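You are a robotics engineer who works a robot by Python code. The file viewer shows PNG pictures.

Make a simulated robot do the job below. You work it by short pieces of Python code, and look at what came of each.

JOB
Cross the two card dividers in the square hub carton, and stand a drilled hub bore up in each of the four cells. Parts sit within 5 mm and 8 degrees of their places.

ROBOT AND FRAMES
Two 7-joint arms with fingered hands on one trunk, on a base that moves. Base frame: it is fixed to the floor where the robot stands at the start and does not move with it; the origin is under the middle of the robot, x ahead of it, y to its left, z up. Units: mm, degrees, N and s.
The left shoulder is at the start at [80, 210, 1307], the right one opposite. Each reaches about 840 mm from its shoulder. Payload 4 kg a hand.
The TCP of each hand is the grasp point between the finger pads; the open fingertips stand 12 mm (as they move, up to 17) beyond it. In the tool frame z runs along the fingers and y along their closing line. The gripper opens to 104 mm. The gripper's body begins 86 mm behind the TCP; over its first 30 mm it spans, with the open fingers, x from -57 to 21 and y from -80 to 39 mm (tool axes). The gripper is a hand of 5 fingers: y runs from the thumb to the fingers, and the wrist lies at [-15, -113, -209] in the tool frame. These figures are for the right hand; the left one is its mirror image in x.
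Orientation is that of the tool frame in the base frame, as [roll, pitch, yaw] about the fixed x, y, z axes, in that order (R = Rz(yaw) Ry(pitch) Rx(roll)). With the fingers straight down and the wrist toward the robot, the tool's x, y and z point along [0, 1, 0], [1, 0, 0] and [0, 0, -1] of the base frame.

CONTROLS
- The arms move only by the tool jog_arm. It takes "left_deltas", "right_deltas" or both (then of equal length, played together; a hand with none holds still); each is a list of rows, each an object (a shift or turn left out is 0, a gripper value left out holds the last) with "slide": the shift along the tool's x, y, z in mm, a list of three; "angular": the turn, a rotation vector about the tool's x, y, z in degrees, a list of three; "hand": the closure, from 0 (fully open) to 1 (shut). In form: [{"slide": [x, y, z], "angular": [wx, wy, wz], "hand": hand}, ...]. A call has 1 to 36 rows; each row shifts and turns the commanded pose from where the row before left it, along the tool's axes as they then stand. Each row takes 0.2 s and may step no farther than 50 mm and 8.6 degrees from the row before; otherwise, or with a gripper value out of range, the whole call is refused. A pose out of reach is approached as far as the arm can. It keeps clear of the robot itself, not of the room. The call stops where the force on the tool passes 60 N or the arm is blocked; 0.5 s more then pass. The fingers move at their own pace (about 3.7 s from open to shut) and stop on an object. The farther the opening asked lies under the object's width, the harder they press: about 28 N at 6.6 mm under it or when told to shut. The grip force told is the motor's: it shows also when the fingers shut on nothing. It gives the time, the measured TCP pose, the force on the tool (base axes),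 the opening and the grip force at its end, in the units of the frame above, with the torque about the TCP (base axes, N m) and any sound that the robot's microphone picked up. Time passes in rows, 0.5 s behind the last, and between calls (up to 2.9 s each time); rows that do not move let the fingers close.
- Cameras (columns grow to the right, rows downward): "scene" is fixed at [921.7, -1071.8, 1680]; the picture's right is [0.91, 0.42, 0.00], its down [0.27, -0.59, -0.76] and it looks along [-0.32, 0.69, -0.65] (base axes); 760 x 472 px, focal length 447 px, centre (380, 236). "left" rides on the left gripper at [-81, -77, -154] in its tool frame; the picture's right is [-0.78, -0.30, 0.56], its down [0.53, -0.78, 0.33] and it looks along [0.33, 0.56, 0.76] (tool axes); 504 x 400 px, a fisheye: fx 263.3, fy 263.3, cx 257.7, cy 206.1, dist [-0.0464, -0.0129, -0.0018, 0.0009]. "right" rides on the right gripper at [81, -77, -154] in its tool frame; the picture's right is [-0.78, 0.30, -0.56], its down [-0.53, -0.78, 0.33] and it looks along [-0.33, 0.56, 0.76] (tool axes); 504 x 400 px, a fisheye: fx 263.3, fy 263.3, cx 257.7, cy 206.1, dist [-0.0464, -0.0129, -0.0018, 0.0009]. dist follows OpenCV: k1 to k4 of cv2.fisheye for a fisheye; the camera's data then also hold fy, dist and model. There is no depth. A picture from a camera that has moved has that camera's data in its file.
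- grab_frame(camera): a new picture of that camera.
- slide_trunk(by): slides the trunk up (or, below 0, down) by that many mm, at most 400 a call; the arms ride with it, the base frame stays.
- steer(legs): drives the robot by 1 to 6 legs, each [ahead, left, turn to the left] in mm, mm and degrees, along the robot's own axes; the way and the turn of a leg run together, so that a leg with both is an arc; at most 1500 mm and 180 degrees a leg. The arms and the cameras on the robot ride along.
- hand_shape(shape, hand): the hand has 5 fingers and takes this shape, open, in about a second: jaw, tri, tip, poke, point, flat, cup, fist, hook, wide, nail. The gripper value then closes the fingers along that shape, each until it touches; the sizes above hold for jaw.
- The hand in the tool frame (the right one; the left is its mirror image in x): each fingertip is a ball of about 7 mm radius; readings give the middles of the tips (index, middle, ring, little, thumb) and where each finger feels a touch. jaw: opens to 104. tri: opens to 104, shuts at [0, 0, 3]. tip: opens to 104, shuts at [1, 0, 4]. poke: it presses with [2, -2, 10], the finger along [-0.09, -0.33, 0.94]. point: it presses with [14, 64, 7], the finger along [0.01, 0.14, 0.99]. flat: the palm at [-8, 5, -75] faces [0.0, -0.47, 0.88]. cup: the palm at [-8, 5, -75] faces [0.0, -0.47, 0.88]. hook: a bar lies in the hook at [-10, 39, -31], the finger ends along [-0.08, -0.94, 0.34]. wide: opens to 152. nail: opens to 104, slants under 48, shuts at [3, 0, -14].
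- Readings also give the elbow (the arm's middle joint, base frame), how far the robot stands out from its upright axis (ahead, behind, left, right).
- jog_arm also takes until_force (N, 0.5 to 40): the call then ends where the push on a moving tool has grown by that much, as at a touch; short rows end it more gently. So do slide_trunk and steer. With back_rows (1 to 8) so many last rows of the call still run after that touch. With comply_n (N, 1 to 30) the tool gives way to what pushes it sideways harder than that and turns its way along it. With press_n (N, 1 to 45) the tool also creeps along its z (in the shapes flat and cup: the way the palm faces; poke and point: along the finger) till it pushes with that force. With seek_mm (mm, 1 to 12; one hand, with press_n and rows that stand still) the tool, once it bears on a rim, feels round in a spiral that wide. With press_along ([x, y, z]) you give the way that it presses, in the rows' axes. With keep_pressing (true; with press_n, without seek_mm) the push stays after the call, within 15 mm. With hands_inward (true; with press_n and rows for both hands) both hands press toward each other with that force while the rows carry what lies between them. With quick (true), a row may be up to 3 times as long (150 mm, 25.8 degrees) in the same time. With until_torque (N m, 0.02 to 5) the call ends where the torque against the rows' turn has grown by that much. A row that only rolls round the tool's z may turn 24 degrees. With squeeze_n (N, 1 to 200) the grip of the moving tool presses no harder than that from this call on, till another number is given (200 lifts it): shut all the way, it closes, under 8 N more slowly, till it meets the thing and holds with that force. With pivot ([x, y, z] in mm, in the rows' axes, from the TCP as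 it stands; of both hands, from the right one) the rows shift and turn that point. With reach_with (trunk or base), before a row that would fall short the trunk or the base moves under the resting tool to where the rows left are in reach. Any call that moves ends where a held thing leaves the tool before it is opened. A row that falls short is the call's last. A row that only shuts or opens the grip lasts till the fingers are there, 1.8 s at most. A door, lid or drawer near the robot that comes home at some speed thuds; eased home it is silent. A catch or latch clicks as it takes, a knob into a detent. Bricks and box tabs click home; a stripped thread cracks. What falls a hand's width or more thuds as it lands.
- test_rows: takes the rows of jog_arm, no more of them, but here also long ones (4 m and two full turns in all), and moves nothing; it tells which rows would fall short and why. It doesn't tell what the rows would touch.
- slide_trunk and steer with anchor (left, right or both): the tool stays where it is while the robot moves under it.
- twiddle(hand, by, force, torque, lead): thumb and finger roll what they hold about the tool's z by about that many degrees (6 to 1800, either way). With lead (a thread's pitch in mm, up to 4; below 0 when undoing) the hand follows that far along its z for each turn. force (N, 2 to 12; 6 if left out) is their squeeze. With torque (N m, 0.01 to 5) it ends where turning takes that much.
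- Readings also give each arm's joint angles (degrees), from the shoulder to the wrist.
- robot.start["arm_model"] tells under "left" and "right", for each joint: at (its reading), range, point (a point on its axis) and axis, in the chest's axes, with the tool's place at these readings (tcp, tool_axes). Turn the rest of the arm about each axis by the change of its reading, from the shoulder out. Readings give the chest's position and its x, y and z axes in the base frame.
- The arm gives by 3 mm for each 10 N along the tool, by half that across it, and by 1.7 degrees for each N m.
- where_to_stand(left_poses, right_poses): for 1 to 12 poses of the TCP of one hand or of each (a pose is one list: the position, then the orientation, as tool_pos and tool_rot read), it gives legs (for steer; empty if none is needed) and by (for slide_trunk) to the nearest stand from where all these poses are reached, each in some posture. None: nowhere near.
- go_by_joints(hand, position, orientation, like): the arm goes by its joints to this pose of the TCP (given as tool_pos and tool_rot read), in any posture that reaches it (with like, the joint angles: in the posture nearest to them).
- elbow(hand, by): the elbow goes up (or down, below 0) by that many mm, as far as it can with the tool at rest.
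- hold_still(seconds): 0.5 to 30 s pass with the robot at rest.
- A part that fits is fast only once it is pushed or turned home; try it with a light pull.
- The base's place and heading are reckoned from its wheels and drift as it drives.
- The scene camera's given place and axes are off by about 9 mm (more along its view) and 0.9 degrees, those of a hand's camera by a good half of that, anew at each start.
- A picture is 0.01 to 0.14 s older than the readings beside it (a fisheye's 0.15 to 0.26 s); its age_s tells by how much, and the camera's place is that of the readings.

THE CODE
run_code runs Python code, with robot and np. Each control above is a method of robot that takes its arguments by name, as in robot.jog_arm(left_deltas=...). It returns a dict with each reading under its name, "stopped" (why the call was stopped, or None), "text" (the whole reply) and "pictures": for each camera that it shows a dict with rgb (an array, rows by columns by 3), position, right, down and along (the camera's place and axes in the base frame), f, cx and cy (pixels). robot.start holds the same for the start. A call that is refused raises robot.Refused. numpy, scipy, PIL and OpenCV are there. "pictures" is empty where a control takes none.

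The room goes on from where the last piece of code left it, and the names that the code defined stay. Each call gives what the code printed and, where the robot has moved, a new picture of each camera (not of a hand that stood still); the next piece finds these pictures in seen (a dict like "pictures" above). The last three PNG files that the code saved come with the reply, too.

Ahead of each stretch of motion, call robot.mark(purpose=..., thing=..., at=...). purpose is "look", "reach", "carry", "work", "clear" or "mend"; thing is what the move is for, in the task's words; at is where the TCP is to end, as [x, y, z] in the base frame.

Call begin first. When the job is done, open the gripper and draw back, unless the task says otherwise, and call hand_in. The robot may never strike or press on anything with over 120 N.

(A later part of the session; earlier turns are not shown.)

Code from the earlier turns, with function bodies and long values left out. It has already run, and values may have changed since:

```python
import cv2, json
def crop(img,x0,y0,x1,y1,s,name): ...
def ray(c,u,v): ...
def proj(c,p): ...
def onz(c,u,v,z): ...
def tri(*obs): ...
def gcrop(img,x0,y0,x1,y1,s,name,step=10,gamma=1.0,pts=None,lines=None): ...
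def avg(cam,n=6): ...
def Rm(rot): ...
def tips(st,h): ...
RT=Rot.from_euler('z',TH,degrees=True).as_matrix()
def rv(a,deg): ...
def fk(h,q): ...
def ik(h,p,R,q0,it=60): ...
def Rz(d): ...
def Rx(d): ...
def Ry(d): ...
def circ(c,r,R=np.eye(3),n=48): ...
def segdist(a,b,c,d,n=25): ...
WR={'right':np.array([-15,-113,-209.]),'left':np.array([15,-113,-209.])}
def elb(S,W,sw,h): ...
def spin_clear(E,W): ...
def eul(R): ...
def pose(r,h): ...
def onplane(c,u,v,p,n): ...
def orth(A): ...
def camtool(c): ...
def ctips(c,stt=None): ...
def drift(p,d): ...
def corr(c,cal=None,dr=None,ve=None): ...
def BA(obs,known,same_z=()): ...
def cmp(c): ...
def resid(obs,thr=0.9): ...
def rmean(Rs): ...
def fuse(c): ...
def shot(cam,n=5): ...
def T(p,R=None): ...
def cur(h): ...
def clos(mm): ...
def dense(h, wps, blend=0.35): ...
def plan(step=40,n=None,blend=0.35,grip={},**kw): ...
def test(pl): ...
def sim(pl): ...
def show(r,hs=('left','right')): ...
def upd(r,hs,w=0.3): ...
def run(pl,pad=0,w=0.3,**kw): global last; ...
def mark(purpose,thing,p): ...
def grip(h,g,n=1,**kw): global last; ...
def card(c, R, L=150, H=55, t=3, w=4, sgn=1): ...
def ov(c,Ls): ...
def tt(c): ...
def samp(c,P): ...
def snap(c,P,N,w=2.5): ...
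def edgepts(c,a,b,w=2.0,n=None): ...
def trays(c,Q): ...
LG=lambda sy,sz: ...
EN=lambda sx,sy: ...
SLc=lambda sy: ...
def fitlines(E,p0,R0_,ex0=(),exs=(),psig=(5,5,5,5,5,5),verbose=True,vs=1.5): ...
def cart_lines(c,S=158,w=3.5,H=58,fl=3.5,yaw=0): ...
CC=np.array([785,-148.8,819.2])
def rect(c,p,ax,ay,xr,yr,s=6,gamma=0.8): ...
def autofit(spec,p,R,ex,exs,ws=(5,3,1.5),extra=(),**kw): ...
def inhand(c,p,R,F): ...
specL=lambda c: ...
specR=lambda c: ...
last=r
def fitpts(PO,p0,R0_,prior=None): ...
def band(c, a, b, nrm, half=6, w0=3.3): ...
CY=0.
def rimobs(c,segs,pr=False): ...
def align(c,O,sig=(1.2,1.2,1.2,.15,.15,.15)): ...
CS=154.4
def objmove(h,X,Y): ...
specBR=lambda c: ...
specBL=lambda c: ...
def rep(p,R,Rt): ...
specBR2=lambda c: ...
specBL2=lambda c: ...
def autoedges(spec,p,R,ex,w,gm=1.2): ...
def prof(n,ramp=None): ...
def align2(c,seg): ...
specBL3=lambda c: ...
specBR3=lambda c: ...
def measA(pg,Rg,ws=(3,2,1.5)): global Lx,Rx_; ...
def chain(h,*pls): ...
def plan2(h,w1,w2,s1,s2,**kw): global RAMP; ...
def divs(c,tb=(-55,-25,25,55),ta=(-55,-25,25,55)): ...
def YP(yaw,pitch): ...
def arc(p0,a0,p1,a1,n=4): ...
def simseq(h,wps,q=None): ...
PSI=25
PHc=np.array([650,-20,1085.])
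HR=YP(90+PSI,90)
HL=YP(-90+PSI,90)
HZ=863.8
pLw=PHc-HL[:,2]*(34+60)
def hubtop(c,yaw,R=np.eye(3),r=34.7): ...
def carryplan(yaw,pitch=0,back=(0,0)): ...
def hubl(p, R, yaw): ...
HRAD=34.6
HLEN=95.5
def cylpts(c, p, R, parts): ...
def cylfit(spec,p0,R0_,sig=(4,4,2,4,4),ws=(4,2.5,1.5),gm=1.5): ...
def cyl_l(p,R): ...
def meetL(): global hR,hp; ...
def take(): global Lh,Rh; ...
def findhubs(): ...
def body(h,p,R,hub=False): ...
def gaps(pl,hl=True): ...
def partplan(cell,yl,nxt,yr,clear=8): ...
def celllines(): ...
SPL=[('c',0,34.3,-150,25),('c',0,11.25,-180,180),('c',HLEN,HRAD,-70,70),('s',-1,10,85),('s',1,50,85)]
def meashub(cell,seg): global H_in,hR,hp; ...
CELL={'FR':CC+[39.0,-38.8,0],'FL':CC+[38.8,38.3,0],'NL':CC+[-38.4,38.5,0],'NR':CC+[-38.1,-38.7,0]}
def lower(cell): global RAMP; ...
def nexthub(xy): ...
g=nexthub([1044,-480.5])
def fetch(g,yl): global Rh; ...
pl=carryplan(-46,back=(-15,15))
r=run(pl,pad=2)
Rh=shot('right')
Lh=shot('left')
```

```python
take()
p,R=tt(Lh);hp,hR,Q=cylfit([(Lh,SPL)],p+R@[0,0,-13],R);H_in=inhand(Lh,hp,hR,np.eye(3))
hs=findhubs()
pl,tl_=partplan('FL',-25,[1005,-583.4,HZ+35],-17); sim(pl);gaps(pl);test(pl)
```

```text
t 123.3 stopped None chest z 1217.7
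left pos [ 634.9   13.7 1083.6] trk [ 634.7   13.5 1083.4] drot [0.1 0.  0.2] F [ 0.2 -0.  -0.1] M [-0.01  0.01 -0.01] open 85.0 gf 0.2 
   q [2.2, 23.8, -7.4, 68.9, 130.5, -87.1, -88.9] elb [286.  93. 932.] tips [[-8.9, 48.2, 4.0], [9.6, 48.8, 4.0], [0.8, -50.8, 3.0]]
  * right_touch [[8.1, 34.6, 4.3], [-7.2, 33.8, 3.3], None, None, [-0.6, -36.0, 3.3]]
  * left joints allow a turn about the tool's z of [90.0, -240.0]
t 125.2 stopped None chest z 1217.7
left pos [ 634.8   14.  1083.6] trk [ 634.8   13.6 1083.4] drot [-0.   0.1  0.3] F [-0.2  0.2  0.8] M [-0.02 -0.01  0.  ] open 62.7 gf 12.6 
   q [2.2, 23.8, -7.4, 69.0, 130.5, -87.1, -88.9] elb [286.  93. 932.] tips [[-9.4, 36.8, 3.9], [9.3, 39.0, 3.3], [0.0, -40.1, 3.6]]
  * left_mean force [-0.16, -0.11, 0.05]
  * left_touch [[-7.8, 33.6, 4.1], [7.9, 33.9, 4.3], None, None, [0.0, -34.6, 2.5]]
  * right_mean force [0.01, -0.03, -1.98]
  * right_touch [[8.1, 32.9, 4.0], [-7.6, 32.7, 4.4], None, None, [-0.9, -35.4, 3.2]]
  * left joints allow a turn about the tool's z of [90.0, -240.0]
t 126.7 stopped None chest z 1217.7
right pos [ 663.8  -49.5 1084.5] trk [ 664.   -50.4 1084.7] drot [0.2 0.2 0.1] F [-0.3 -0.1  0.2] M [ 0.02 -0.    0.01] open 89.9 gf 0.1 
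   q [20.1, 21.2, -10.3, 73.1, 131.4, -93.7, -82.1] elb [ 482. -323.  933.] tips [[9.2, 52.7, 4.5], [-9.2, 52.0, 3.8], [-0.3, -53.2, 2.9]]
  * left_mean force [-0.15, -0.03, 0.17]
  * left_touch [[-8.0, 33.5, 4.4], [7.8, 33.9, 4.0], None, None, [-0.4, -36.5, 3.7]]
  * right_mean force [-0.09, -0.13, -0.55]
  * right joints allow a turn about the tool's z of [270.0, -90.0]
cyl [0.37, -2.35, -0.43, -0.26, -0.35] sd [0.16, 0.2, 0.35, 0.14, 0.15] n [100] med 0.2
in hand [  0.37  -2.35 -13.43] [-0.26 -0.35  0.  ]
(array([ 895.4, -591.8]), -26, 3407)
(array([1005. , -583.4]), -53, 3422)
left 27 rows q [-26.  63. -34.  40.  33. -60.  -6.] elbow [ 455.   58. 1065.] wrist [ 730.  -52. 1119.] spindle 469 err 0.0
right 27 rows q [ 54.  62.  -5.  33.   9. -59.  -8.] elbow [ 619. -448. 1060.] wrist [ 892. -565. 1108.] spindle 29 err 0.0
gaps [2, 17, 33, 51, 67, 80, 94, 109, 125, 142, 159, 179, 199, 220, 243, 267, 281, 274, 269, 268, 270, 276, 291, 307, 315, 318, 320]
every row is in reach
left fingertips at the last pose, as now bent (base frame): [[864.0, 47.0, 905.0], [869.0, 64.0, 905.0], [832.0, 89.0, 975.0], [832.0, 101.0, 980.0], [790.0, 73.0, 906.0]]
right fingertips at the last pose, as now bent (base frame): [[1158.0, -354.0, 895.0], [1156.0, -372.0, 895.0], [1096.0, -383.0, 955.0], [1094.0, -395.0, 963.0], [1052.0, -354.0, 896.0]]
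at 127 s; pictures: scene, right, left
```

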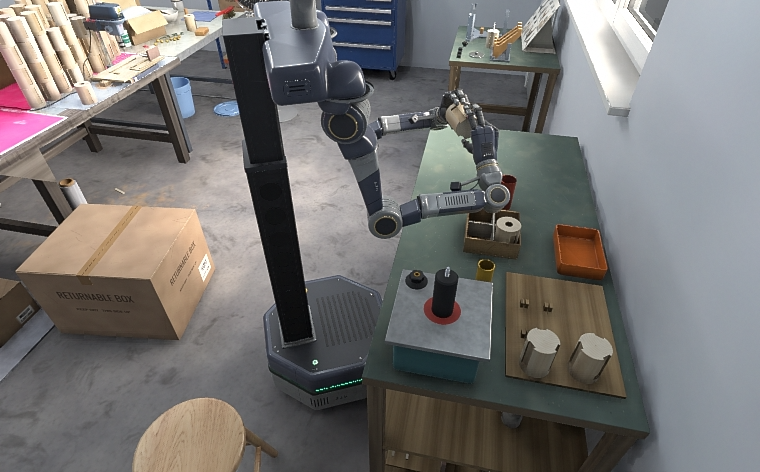

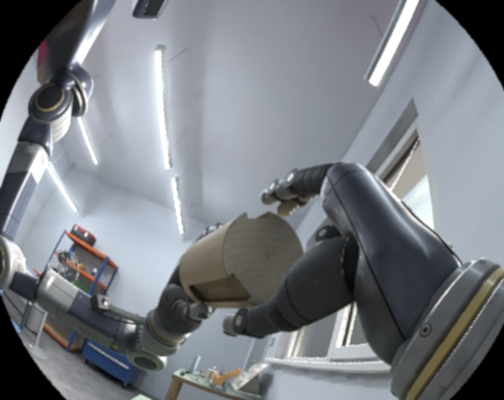

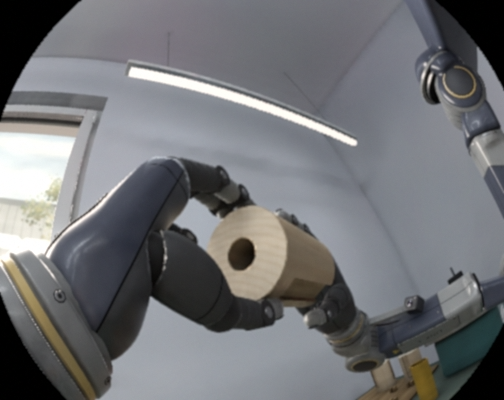

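```python
def simrows(pl,h='right'):
    CA=np.array(last['chest axes']).T;cp=np.array(last['chest position']);q=np.array(last[h+'_joint angles'])
    for p,R in pl[h][1]:
        q,e=ik(h,CA.T@(RT@p-cp),orth(CA.T@RT@R),q);P=(fk(h,q)[2]@CA.T+cp)@RT
        print(p.round(0),'sh',P[1].round(0),'elb',P[3].round(0),'wr',P[5].round(0),round(spin_clear(P[3],P[5])))
simrows(pl)
```

```text
[ 666.  -55. 1085.] sh [ 390. -333. 1218.] elb [ 483. -325.  932.] wr [ 768. -239.  971.] 220
[ 674.  -71. 1085.] sh [ 390. -333. 1218.] elb [ 487. -328.  933.] wr [ 776. -254.  971.] 212
[ 685.  -95. 1084.] sh [ 390. -333. 1218.] elb [ 492. -332.  935.] wr [ 786. -280.  972.] 197
[ 699. -120. 1080.] sh [ 390. -333. 1218.] elb [ 491. -340.  935.] wr [ 788. -317.  978.] 176
[ 713. -143. 1074.] sh [ 390. -333. 1218.] elb [ 485. -347.  933.] wr [ 781. -355.  988.] 150
[ 728. -166. 1067.] sh [ 390. -333. 1218.] elb [ 481. -353.  932.] wr [ 771. -390.  999.] 123
[ 742. -189. 1061.] sh [ 390. -333. 1218.] elb [ 478. -358.  931.] wr [ 760. -421. 1011.] 97
[ 756. -212. 1055.] sh [ 390. -333. 1218.] elb [ 475. -363.  931.] wr [ 748. -448. 1022.] 73
[ 771. -234. 1048.] sh [ 390. -333. 1218.] elb [ 473. -367.  931.] wr [ 736. -470. 1034.] 53
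[ 785. -257. 1042.] sh [ 390. -333. 1218.] elb [ 472. -370.  931.] wr [ 724. -488. 1046.] 39
[ 799. -280. 1035.] sh [ 390. -333. 1218.] elb [ 472. -374.  931.] wr [ 713. -501. 1058.] 31
[ 814. -303. 1029.] sh [ 390. -333. 1218.] elb [ 473. -378.  932.] wr [ 705. -511. 1070.] 29
[ 828. -326. 1022.] sh [ 390. -333. 1218.] elb [ 475. -381.  933.] wr [ 699. -517. 1081.] 29
[ 842. -349. 1016.] sh [ 390. -333. 1218.] elb [ 479. -385.  935.] wr [ 696. -521. 1093.] 31
[ 857. -371. 1009.] sh [ 390. -333. 1218.] elb [ 484. -390.  938.] wr [ 697. -522. 1103.] 36
[ 871. -394. 1003.] sh [ 390. -333. 1218.] elb [ 491. -395.  941.] wr [ 702. -522. 1113.] 41
[ 885. -417.  997.] sh [ 390. -333. 1218.] elb [ 501. -400.  946.] wr [ 712. -521. 1123.] 46
[ 899. -440.  990.] sh [ 390. -333. 1218.] elb [ 512. -406.  953.] wr [ 725. -520. 1132.] 50
[ 914. -463.  984.] sh [ 390. -333. 1218.] elb [ 526. -413.  962.] wr [ 743. -521. 1140.] 52
[ 928. -486.  977.] sh [ 390. -333. 1218.] elb [ 542. -420.  973.] wr [ 764. -523. 1146.] 53
[ 942. -508.  971.] sh [ 390. -333. 1218.] elb [ 559. -427.  987.] wr [ 789. -527. 1152.] 53
[ 957. -531.  964.] sh [ 390. -333. 1218.] elb [ 578. -434. 1005.] wr [ 817. -534. 1157.] 53
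[ 971. -554.  958.] sh [ 390. -333. 1218.] elb [ 597. -441. 1028.] wr [ 847. -543. 1161.] 57
[ 985. -570.  942.] sh [ 390. -333. 1218.] elb [ 610. -445. 1046.] wr [ 870. -552. 1150.] 58
[ 996. -578.  919.] sh [ 390. -333. 1218.] elb [ 615. -446. 1053.] wr [ 883. -559. 1128.] 57
[1003. -582.  904.] sh [ 390. -333. 1218.] elb [ 618. -447. 1058.] wr [ 890. -563. 1113.] 56
[1005. -583.  899.] sh [ 390. -333. 1218.] elb [ 619. -448. 1060.] wr [ 892. -565. 1108.] 56
at 127 s; pictures: none, as the robot has not moved
```

```python
def bow(w,b):
    n=len(w);return [(p+np.array(b)*np.sin(np.pi*(i+1)/n),R) for i,(p,R) in enumerate(w)]
def partplan(cell,yl,nxt,yr,clear=8,b_=(0,0,0)):
    pr,Rr=cur('right');pl_,Rl=cur('left');Rt=YP(yl,0)@H_in[1].T
    tl_=CELL[cell]+[0,0,HLEN+clear]-Rt@H_in[0];a=pl_-Rl[:,2]*15;b=pr-Rr[:,2]*60
    top=np.r_[tl_[:2]+[-6,4],990]
    return plan(left=[(a,Rl)]+arc(a,(-90+PSI,90),top,(yl,0),3)+[(tl_,Rt)],right=[(b,Rr)]+bow(arc(b,(90+PSI,90),np.array(nxt)+[-25,15,55],(yr,0),5),b_)+[(nxt,YP(yr,0))],step=46,blend=0.5),tl_
def bodyspin(pl,h='right',hold=False):
    o=[]
    for p,R in pl[h][1]:
        B,rb=body(h,p,R,hold);z=np.clip(B[:,2],893,1000);d=np.linalg.norm(B-np.c_[np.full(len(B),670),np.full(len(B),-576),z],axis=1)-rb-28;o.append(int(d.min()))
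    print('hand-spindle',o)
def hubgap(pl,cells):
    o=[]
    for p,R in pl['left'][1]:
        c=p+R@H_in[0];A=R@H_in[1];th=np.linspace(0,2*np.pi,36)
        P=np.concatenate([c+A[:,2]*z+HRAD*(np.cos(th)[:,None]*A[:,0]+np.sin(th)[:,None]*A[:,1]) for z in (HLEN,HLEN-20,HLEN-40)])
        d=1e9
        for cc,rad,top in [(CELL[k][:2],HRAD,CC[2]-54.5+HLEN) for k in cells]+[((818,30),28,871)]:
            dr=np.maximum(np.linalg.norm(P[:,:2]-cc,axis=1)-rad,0);dz=np.maximum(P[:,2]-top,0);d=min(d,np.hypot(dr,dz).min())
        o.append(round(d,1))
    print('hub gap',o)
pl,tl_=partplan('FL',-25,[1005,-583.4,HZ+35],-17,b_=(30,20,35)); sim(pl);gaps(pl);bodyspin(pl);hubgap(pl,['FR']);test(pl)
print(CELL,tl_)
```

```text
left 27 rows q [-26.  63. -35.  40.  34. -60.  -6.] elbow [ 455.   59. 1066.] wrist [ 730.  -52. 1119.] spindle 469 err 0.0
right 27 rows q [ 55.  62.  -8.  33.  11. -58.  -7.] elbow [ 617. -452. 1061.] wrist [ 892. -565. 1108.] spindle 53 err 0.0
gaps [2, 17, 32, 48, 65, 83, 99, 115, 131, 148, 166, 184, 204, 224, 246, 265, 262, 258, 256, 258, 261, 271, 289, 307, 314, 318, 320]
hand-spindle [271, 258, 238, 208, 174, 144, 118, 97, 81, 71, 66, 66, 70, 76, 83, 91, 100, 108, 117, 127, 138, 150, 166, 172, 169, 167, 167]
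hub gap [np.float64(222.1), np.float64(221.4), np.float64(213.8), np.float64(201.9), np.float64(188.8), np.float64(176.2), np.float64(164.3), np.float64(152.9), np.float64(142.3), np.float64(132.4), np.float64(123.2), np.float64(114.9), np.float64(107.4), np.float64(100.7), np.float64(94.9), np.float64(90.2), np.float64(86.5), np.float64(83.7), np.float64(75.0), np.float64(66.4), np.float64(58.2), np.float64(45.7), np.float64(26.0), np.float64(9.3), np.float64(8.5), np.float64(8.1), np.float64(7.9)]
every row is in reach
left fingertips at the last pose, as now bent (base frame): [[864.0, 47.0, 905.0], [869.0, 64.0, 905.0], [832.0, 89.0, 975.0], [832.0, 101.0, 980.0], [790.0, 73.0, 906.0]]
right fingertips at the last pose, as now bent (base frame): [[1158.0, -354.0, 895.0], [1156.0, -372.0, 895.0], [1096.0, -383.0, 955.0], [1094.0, -395.0, 963.0], [1053.0, -354.0, 896.0]]
{'FR': array([ 824. , -187.6,  819.2]), 'FL': array([ 823.8, -110.5,  819.2]), 'NL': array([ 746.6, -110.3,  819.2]), 'NR': array([ 746.9, -187.5,  819.2])} [ 825.75950887 -111.72634192  909.25765476]
at 127 s; pictures: scene
```

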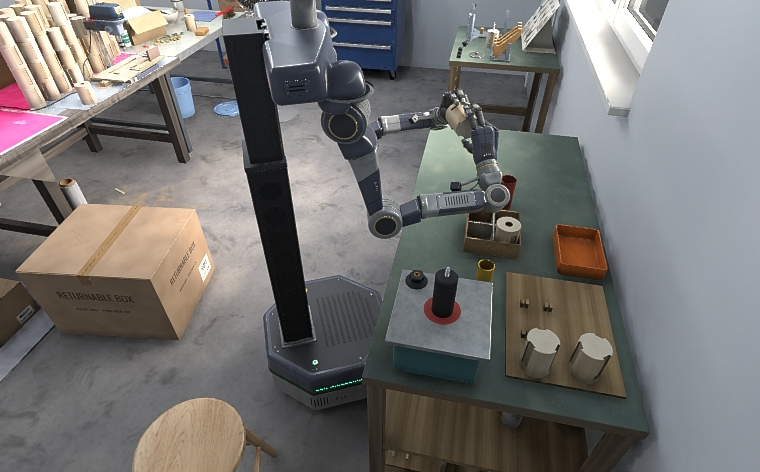

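```python
mark('carry','drilled hub',tl_-[0,0,61]); r=run(pl,pad=1)
Lh=shot('left');Rh=shot('right')
gcrop(Lh['rgb'],120,120,440,400,3,'a.png',lines=ov(Lh,celllines()),gamma=0.7)
```

```text
t 133.4 stopped None chest z 1217.0
left pos [ 825.7 -111.8  909.5] trk [ 825.8 -111.7  909.3] drot [0.1 0.  0. ] F [0.3 0.1 0.3] M [0.03 0.06 0.01] open 62.9 gf 13.2 
   q [-24.8, 62.4, -36.5, 42.0, 34.4, -60.9, -4.6] elb [ 454.   64. 1063.] tips [[-9.3, 37.7, 4.6], [9.2, 37.5, 4.4], [0.0, -40.6, 3.3]]
right pos [1006.  -584.7  898.9] trk [1005.  -583.4  898.8] drot [ 0.2  0.3 -0.2] F [-0.1 -0.2 -0.3] M [-0.02  0.   -0.01] open 89.9 gf 0.1 
   q [54.4, 62.0, -6.6, 34.5, 10.1, -59.4, -6.8] elb [ 615. -449. 1062.] tips [[9.2, 52.7, 4.5], [-9.2, 52.0, 3.8], [-0.3, -53.2, 2.9]]
  * left_touch [[-8.3, 33.5, 5.2], [8.2, 33.2, 4.1], None, None, [0.5, -34.8, 3.2]]
  * left joints allow a turn about the tool's z of [30.0, -70.0]
  * right joints allow a turn about the tool's z of [50.0, -30.0]
at 133 s; pictures: scene, right, left, a.png
```

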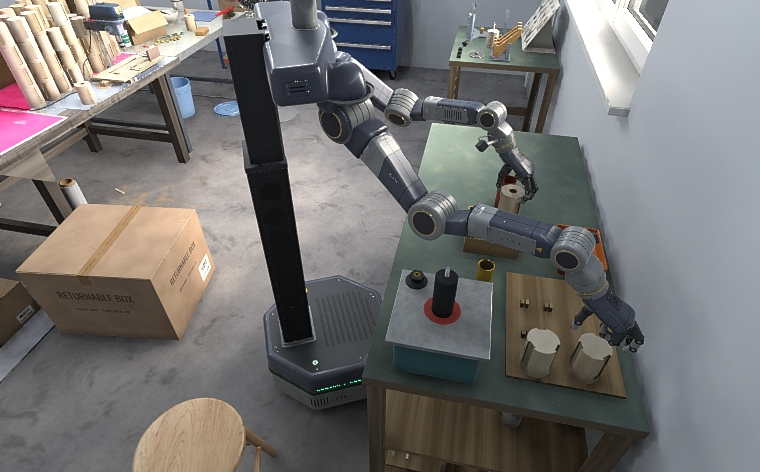

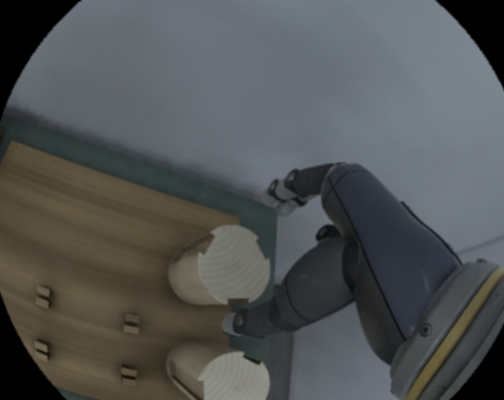

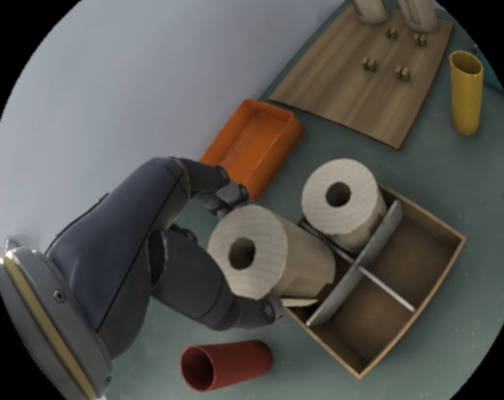

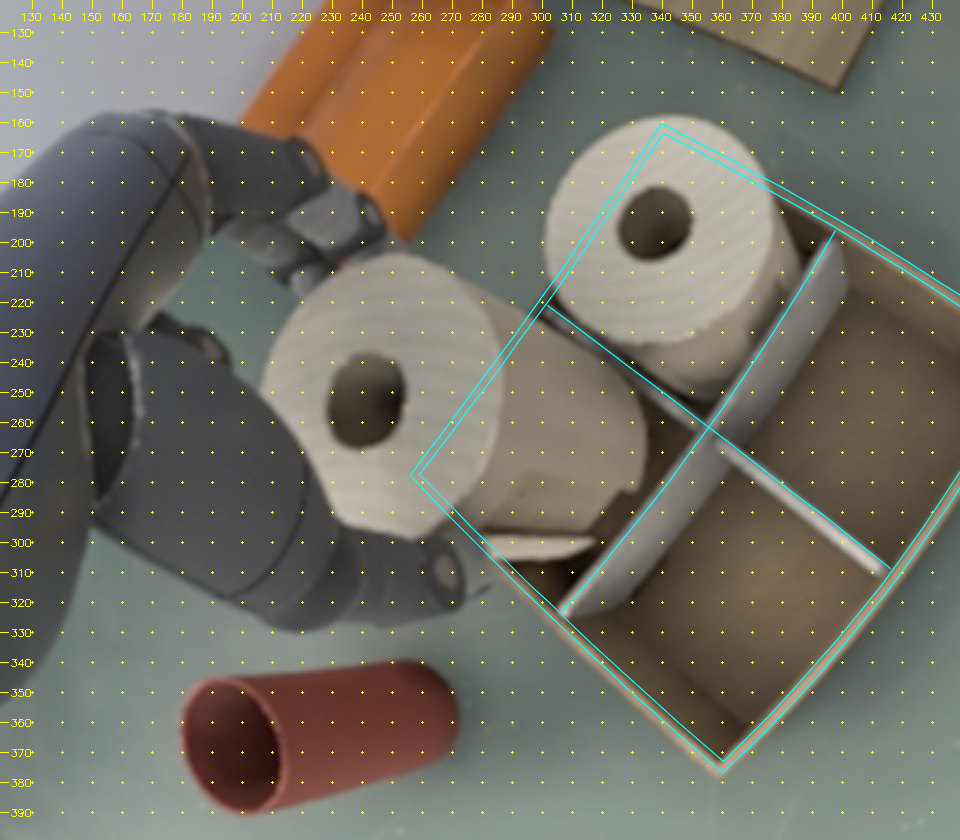

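```python
seg=[('R',t) for t in (-60,-40,-20,15)]+[('N',t) for t in (-60,-35,-15,15,35,60)]+[('L',t) for t in (-60,-40,-20,15)]
meashub('FL',seg)
```

```text
left shift(table) [ 0.55 -1.02 -1.17] rot [-0.13 -0.08  0.31] res mm 0.19
left shift(table) [ 0.63 -0.79 -1.14] rot [-0.18 -0.05  0.3 ] res mm 0.21
cyl [-0.82, -0.03, -0.3, -0.35, -0.13] sd [0.16, 0.22, 0.35, 0.15, 0.11] n [103] med 0.2
in hand [ -0.5  -2.4 -13.7] [-0.6 -0.5 -0. ]
top off [ -0.9  -1.4 102.6] bottom off [-0.6 -2.   7.1]
at 133 s; pictures: a.png
```

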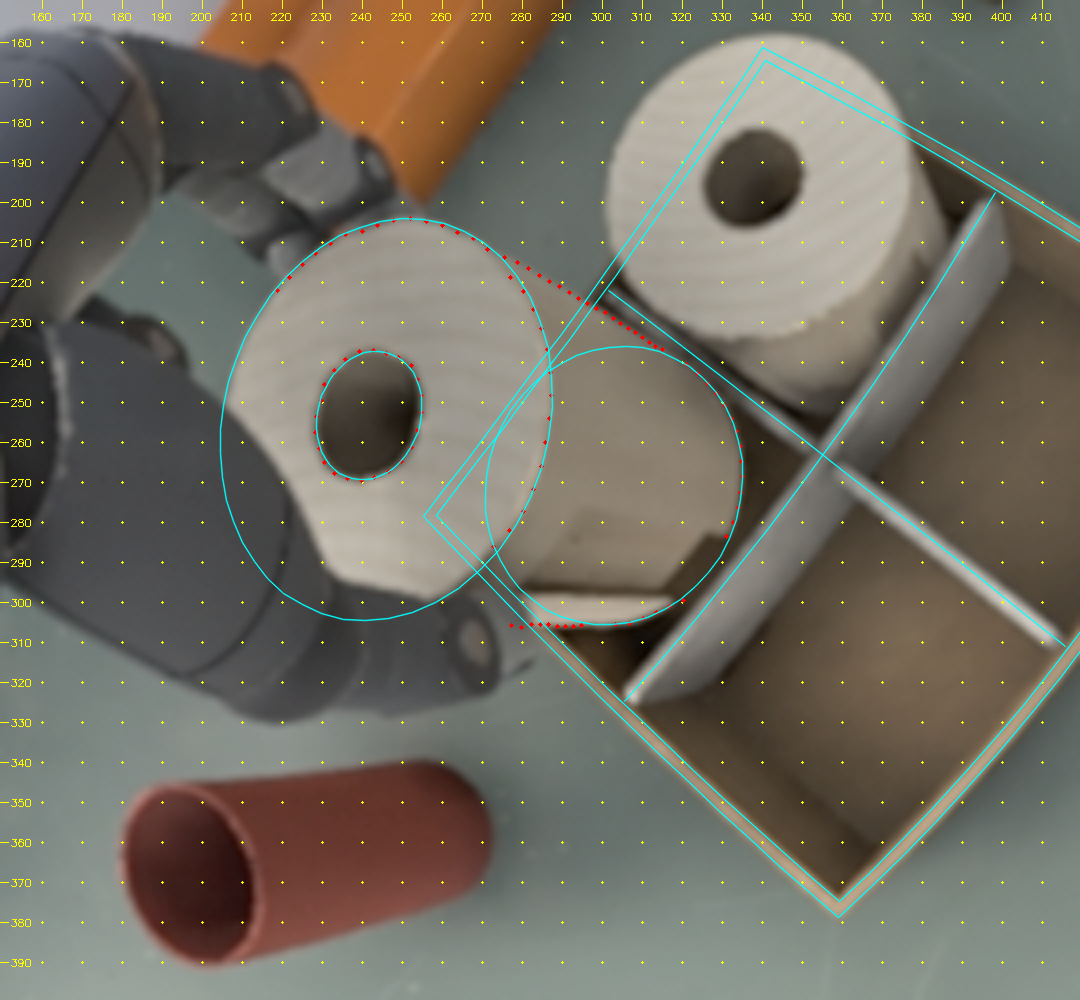

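```python
divs(Lh,tb=(-60,-40,-20,20),ta=(-55,-25,25,55))
print(CS,CY,CC)
```

```text
B v: [(-60, 0.1), (-40, 0.0), (-20, -0.0), (20, -0.0)]  A u: [(-55, 1.3), (-25, 0.9), (25, -0.1), (55, 0.3)]
154.4 0.0 [ 785.  -148.8  819.2]
at 133 s; pictures: none, as the robot has not moved
```

```python
def rimview(c,name='a.png',z=0,s=5):
    xs=np.arange(-95,95,1/s);P=np.stack(np.broadcast_arrays(CC[0]+xs[None],CC[1]-xs[:,None],CC[2]+z),-1)
    uv=proj(corr(c),P.reshape(-1,3)@RT.T).reshape(len(xs),len(xs),2);I=(255*(np.clip(samp(c,uv),0,255)/255)**0.7).astype(np.uint8).copy()
    k=lambda a:int(round((a+95)*s))
    for t in np.arange(-90,91,5):
        for a in (-CS/2,0,CS/2):
            cv2.circle(I,(k(t),k(a)),1,(255,0,0),-1);cv2.circle(I,(k(a),k(t)),1,(255,0,0),-1)
    from PIL import Image;Image.fromarray(I).save(name)
rimview(Lh)
```

```text
at 133 s; pictures: a.png
```

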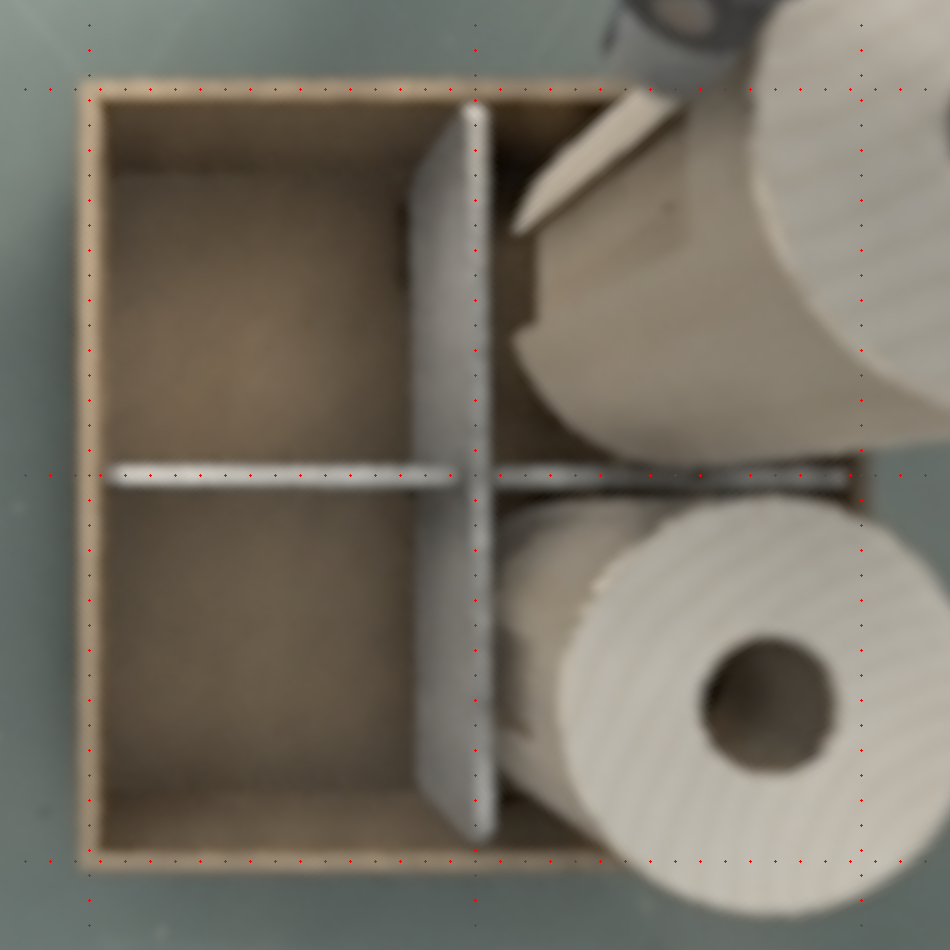

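```python
r,zb=lower('FL')
```

```text
t 138.3 stopped None chest z 1217.5
left pos [ 825.7 -110.3  846.1] trk [ 826.6 -110.3  844.2] drot [-0.3 -0.2  0. ] F [-1.6 -0.2  2.2] M [-0.02 -0.04 -0.01] open 62.9 gf 13.1 
   q [-26.9, 59.3, -35.8, 34.0, 34.8, -51.4, -8.3] elb [ 446.   57. 1047.] tips [[-9.3, 37.7, 4.6], [9.2, 37.5, 4.4], [0.0, -40.6, 3.3]]
  * left_touch [[-8.6, 33.4, 3.6], [7.7, 32.1, 3.6], None, None, [-0.1, -36.0, 3.2]]
  * left joints allow a turn about the tool's z of [30.0, -60.0]
bottom at -57.4
at 138 s; pictures: scene, left
```

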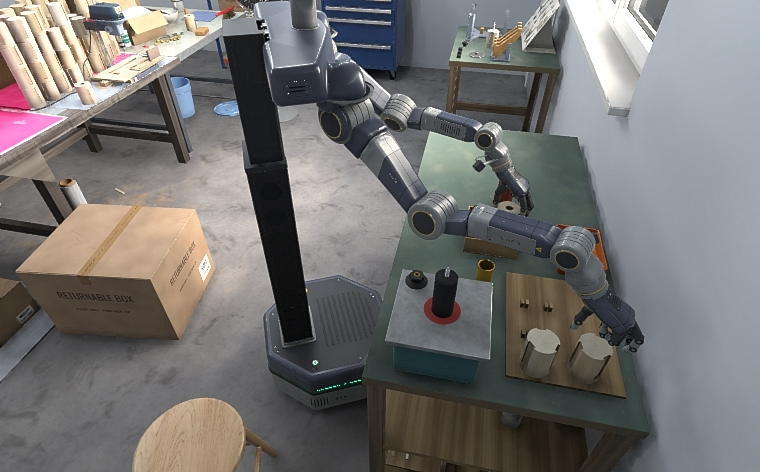

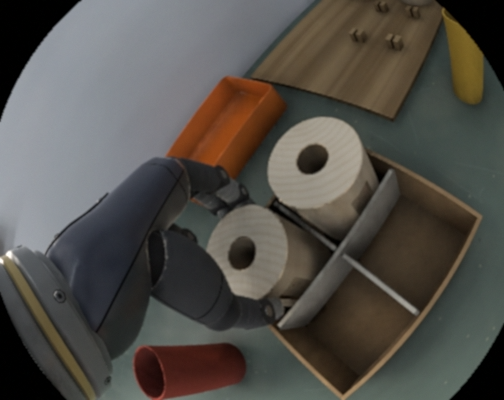

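```python
mark('clear','drilled hub',cur('left')[0]); r=grip('left',clos(80))
Rh=shot('right'); g=nexthub([1005,-583.4])
pr=plan(right=[(g,cur('right')[1])],step=16);simrows(pr)
```

```text
t 139.8 stopped None chest z 1217.5
left pos [ 825.5 -110.5  844.2] trk [ 826.3 -110.3  844.8] drot [-0.1 -0.1  0. ] F [0.4 0.7 0.5] M [ 0.01  0.01 -0.02] open 80.1 gf 0.1 
   q [-26.8, 59.1, -35.8, 34.1, 34.7, -51.4, -8.2] elb [ 446.   57. 1047.] tips [[-9.0, 46.6, 3.8], [8.5, 46.9, 3.1], [0.6, -48.1, 3.8]]
  * left_mean force [-0.18, -0.18, 0.8]
  * right_mean force [-0.2, 0.06, -0.1]
  * left joints allow a turn about the tool's z of [30.0, -60.0]
cyl [-0.21, 0.71, -2.21, -0.0, -0.0] sd [0.25, 0.17, 0.45, 0.05, 0.05] n [52] med 0.1
[1005.7 -583.6  866. ] [1004.4 -584.   849.8]
[1005. -584.  896.] sh [ 391. -334. 1217.] elb [ 619. -451. 1059.] wr [ 893. -565. 1106.] 53
[1005. -584.  888.] sh [ 391. -334. 1217.] elb [ 618. -450. 1057.] wr [ 892. -565. 1097.] 50
[1005. -584.  874.] sh [ 391. -334. 1217.] elb [ 616. -449. 1054.] wr [ 892. -565. 1084.] 47
[1005. -584.  861.] sh [ 391. -334. 1217.] elb [ 616. -448. 1053.] wr [ 892. -565. 1070.] 44
[1004. -584.  853.] sh [ 391. -334. 1217.] elb [ 615. -448. 1052.] wr [ 892. -565. 1062.] 43
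[1004. -584.  850.] sh [ 391. -334. 1217.] elb [ 615. -448. 1052.] wr [ 892. -565. 1059.] 42
at 140 s; pictures: scene, left, b.png
```

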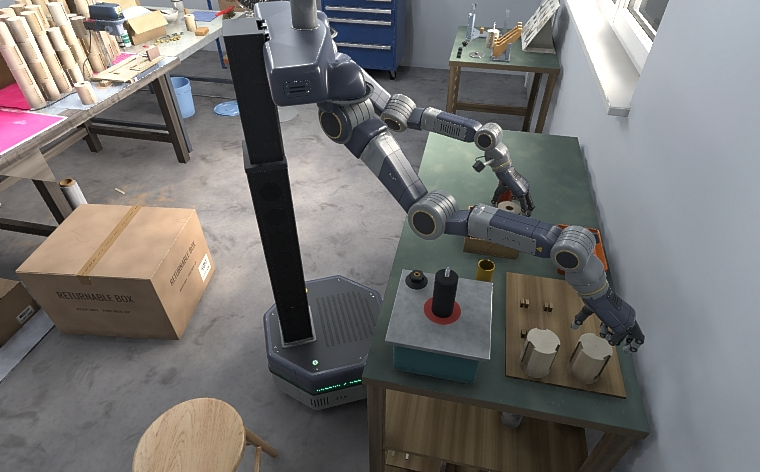

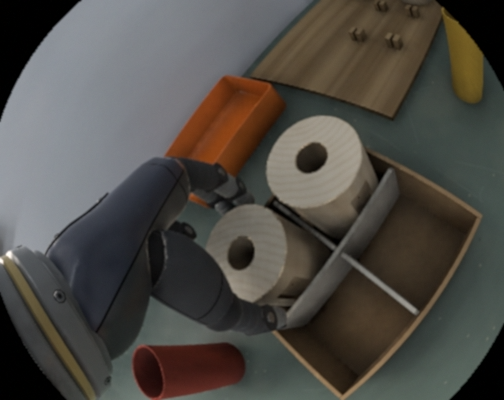

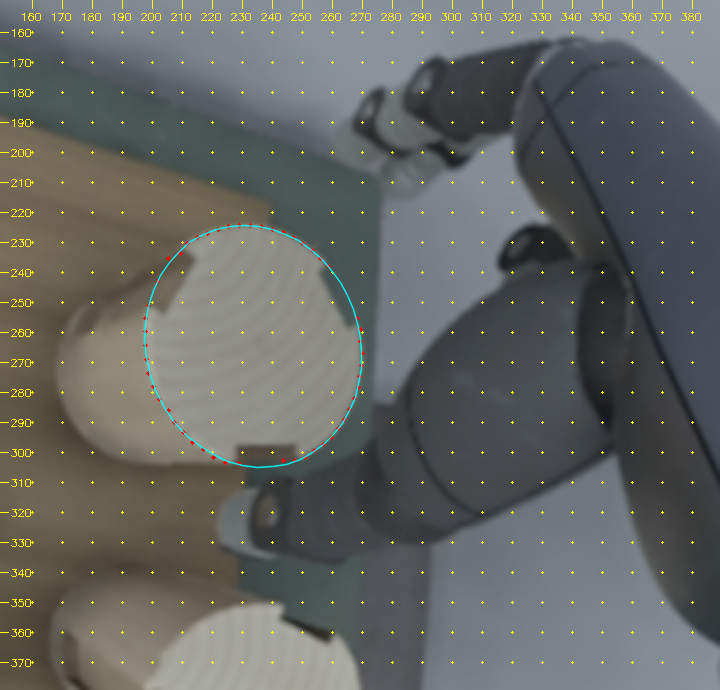

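```python
from PIL import Image
def slotview(c_):
    p,R=tt(Rh);im=rect(Rh,c_,R[:,0]*-1,R[:,1],(-50,50),(-50,50),s=7)
    for x,y in [(8,34),(-8.5,34),(0,-35)]: cv2.circle(im,(int((-x+50)*7),int((50-y)*7)),6,(255,0,0),2)
    Image.fromarray(im).save('a.png')
slotview(np.array([1005.7,-583.6,866.]))
```

```text
at 140 s; pictures: a.png
```

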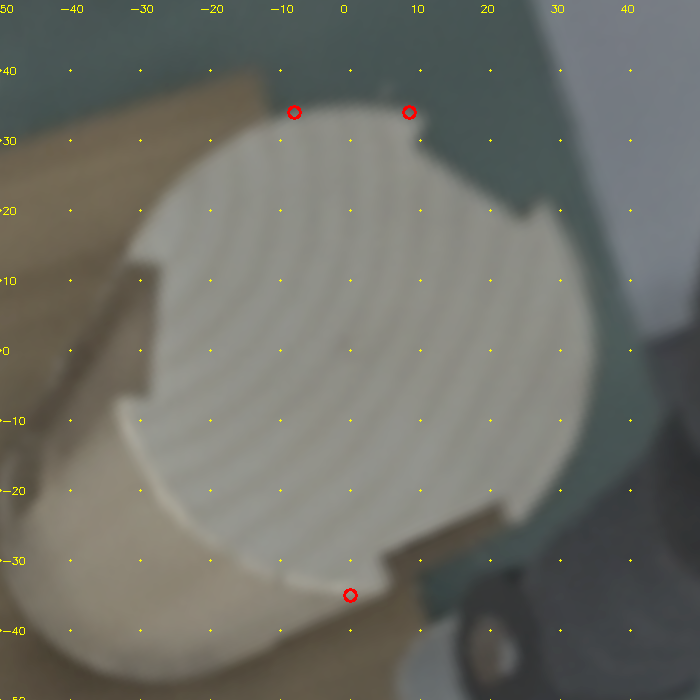

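```python
def fetch(g,yl,dy=0,gi=5):
    global Rh
    pl_,Rl=cur('left');a=pl_+[0,0,70]
    pl=plan(left=[(a,Rl)]+arc(a,(yl,0),pLw+HL@[0.5,-1,-2],(-90+PSI,90),3),grip={'left':(clos(92),gi)},step=46,blend=0.5)
    pr=plan(right=[(g,Rz(dy)@cur('right')[1])],step=16)['right'];n=len(pl['left'][0]);k=len(pr[0])
    pl['right']=(pr[0]+[{},{}]+[{'hand':1.0}]+[{} for i in range(n-k-3)],pr[1]+[pr[1][-1]]*(n-k))
    t=robot.test_rows(**{h+'_deltas':v[0] for h,v in pl.items()})['text'];assert t.startswith('every row'),t
    mark('reach','drilled hub',g)
    r=run(pl,squeeze_n=13);Rh=shot('right');return r
r=fetch(g,-25,dy=2.5)
def carryplan(yaw,pitch=0,back=(0,0),b_=(0,0,0)):
    p,R=cur('right');a=p+[back[0],back[1],125]
    return plan(right=[(p+[0,0,30],R),(a,R)]+bow(arc(a,(yaw,pitch),PHc-HR[:,2]*34,(90+PSI,90),5),b_),step=46,blend=0.5)
pl=carryplan(-14.5,back=(0,20),b_=(30,20,25));sim(pl);bodyspin(pl,hold=True);test(pl)
def hubgapR(pl,obs):
    o=[]
    for p,R in pl['right'][1]:
        c=p+R@[0,0,-14];A=R;th=np.linspace(0,2*np.pi,36)
        P=np.concatenate([c+A[:,2]*z+HRAD*(np.cos(th)[:,None]*A[:,0]+np.sin(th)[:,None]*A[:,1]) for z in (HLEN,HLEN-20,HLEN-40)]);d=1e9
        for cc,rad,top in obs:
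            dr=np.maximum(np.linalg.norm(P[:,:2]-cc,axis=1)-rad,0);dz=np.maximum(P[:,2]-top,0);d=min(d,np.hypot(dr,dz).min())
        o.append(int(d))
    print('hub gap',o)
hubgapR(pl,[((895.5,-591.8),HRAD,HZ),((764,-386),25,871)])
```

```text
t 144.5 stopped None chest z 1218.1
left pos [ 610.7   67.6 1084.8] trk [ 609.9   67.2 1084. ] drot [-0.1 -0.   0. ] F [ 0.1  0.2 -0.1] M [-0.03  0.04 -0.01] open 92.1 gf 0.0 
   q [12.7, 24.7, -10.3, 68.6, 131.8, -92.8, -84.4] elb [273. 113. 939.] tips [[-7.7, 53.2, 3.6], [8.9, 53.2, 4.1], [-0.1, -53.4, 3.3]]
right pos [1004.5 -583.   848.8] trk [1004.4 -584.   849.8] drot [ 0.1 -0.   0.2] F [-0.4 -0.3  1. ] M [ 0.01 -0.04 -0.01] open 63.6 gf 13.5 
   q [54.4, 60.7, -5.7, 26.9, 12.7, -51.2, -12.7] elb [ 615. -448. 1052.] tips [[9.0, 40.0, 4.3], [-8.9, 40.9, 4.6], [-0.7, -38.4, 3.5]]
  * right_touch [[6.4, 36.3, 3.9], [-6.8, 36.1, 3.9], None, None, [-0.3, -32.8, 2.8]]
  * left joints allow a turn about the tool's z of [90.0, -270.0]
  * right joints allow a turn about the tool's z of [50.0, -20.0]
right 27 rows q [ 19.  22.  -9.  72. 131. -94. -82.] elbow [ 482. -322.  932.] wrist [ 766. -234.  971.] spindle 44 err 0.0
hand-spindle [150, 156, 167, 186, 195, 185, 168, 154, 141, 130, 119, 110, 102, 94, 89, 86, 87, 92, 103, 120, 142, 169, 201, 232, 255, 270, 275]
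every row is in reach
right fingertips at the last pose, as now bent (base frame): [[650.0, 89.0, 1123.0], [665.0, 100.0, 1124.0], [719.0, 54.0, 1079.0], [732.0, 58.0, 1078.0], [658.0, 94.0, 1045.0]]
hub gap [40, 40, 40, 41, 49, 62, 77, 98, 122, 149, 154, 153, 157, 165, 176, 189, 206, 225, 247, 270, 296, 322, 350, 374, 392, 403, 407]
at 145 s; pictures: scene, right, left
```

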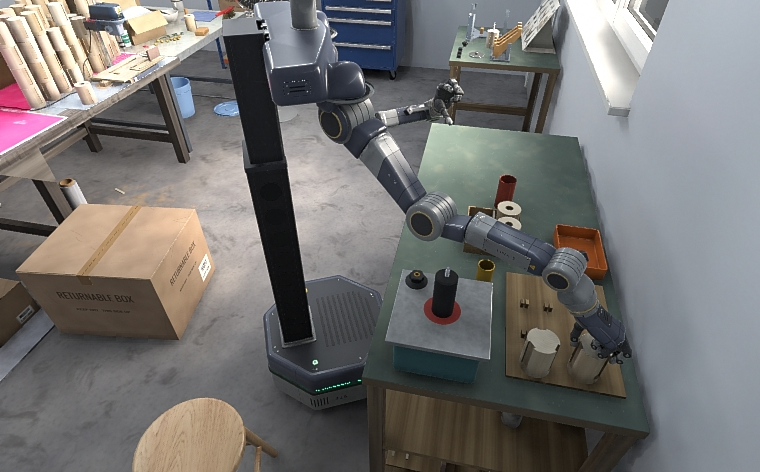

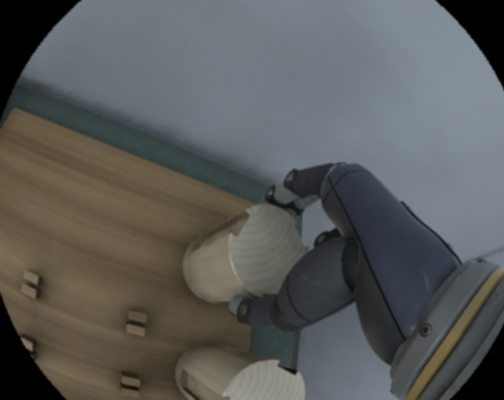

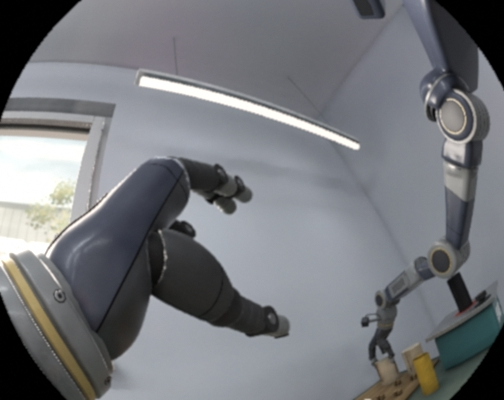

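```python
mark('carry','drilled hub',PHc-HR[:,2]*34); r=run(pl,pad=2)
Rh=shot('right');Lh=shot('left')
if not r['stopped']: gL,RL=meetL()
```

```text
t 151.2 stopped None chest z 1216.7
right pos [ 663.9  -51.  1084.1] trk [ 664.4  -50.8 1085. ] drot [ 0.  -0.1 -0.1] F [-0.1 -0.6 -1.4] M [-0.08 -0.01 -0.01] open 63.6 gf 13.2 
   q [19.6, 21.3, -9.4, 73.2, 130.9, -93.9, -82.0] elb [ 481. -323.  930.] tips [[8.8, 39.3, 4.0], [-8.7, 39.7, 3.5], [1.2, -37.7, 2.6]]
  * left_mean force [0.0, 0.0, 0.22]
  * right_mean force [-0.06, 0.17, -1.79]
  * right_touch [[6.2, 34.2, 3.5], [-7.8, 36.7, 4.3], None, None, [0.7, -33.0, 2.7]]
  * right joints allow a turn about the tool's z of [270.0, -90.0]
cyl [-0.97, 0.7, 0.01, -0.3, -0.29] sd [0.19, 0.38, 0.47, 0.25, 0.16] n [56] med 0.18
in right [ -1.    1.2 -14. ]
cyl [-0.2, 1.33, -0.4, -0.91, 0.1] sd [0.18, 0.18, 0.44, 0.31, 0.27] n [94] med 0.17
bore end in left [ 0.4  0.6 48.9] [-0.5 -0.4  0.1]
at 151 s; pictures: scene, right, left, b.png
```

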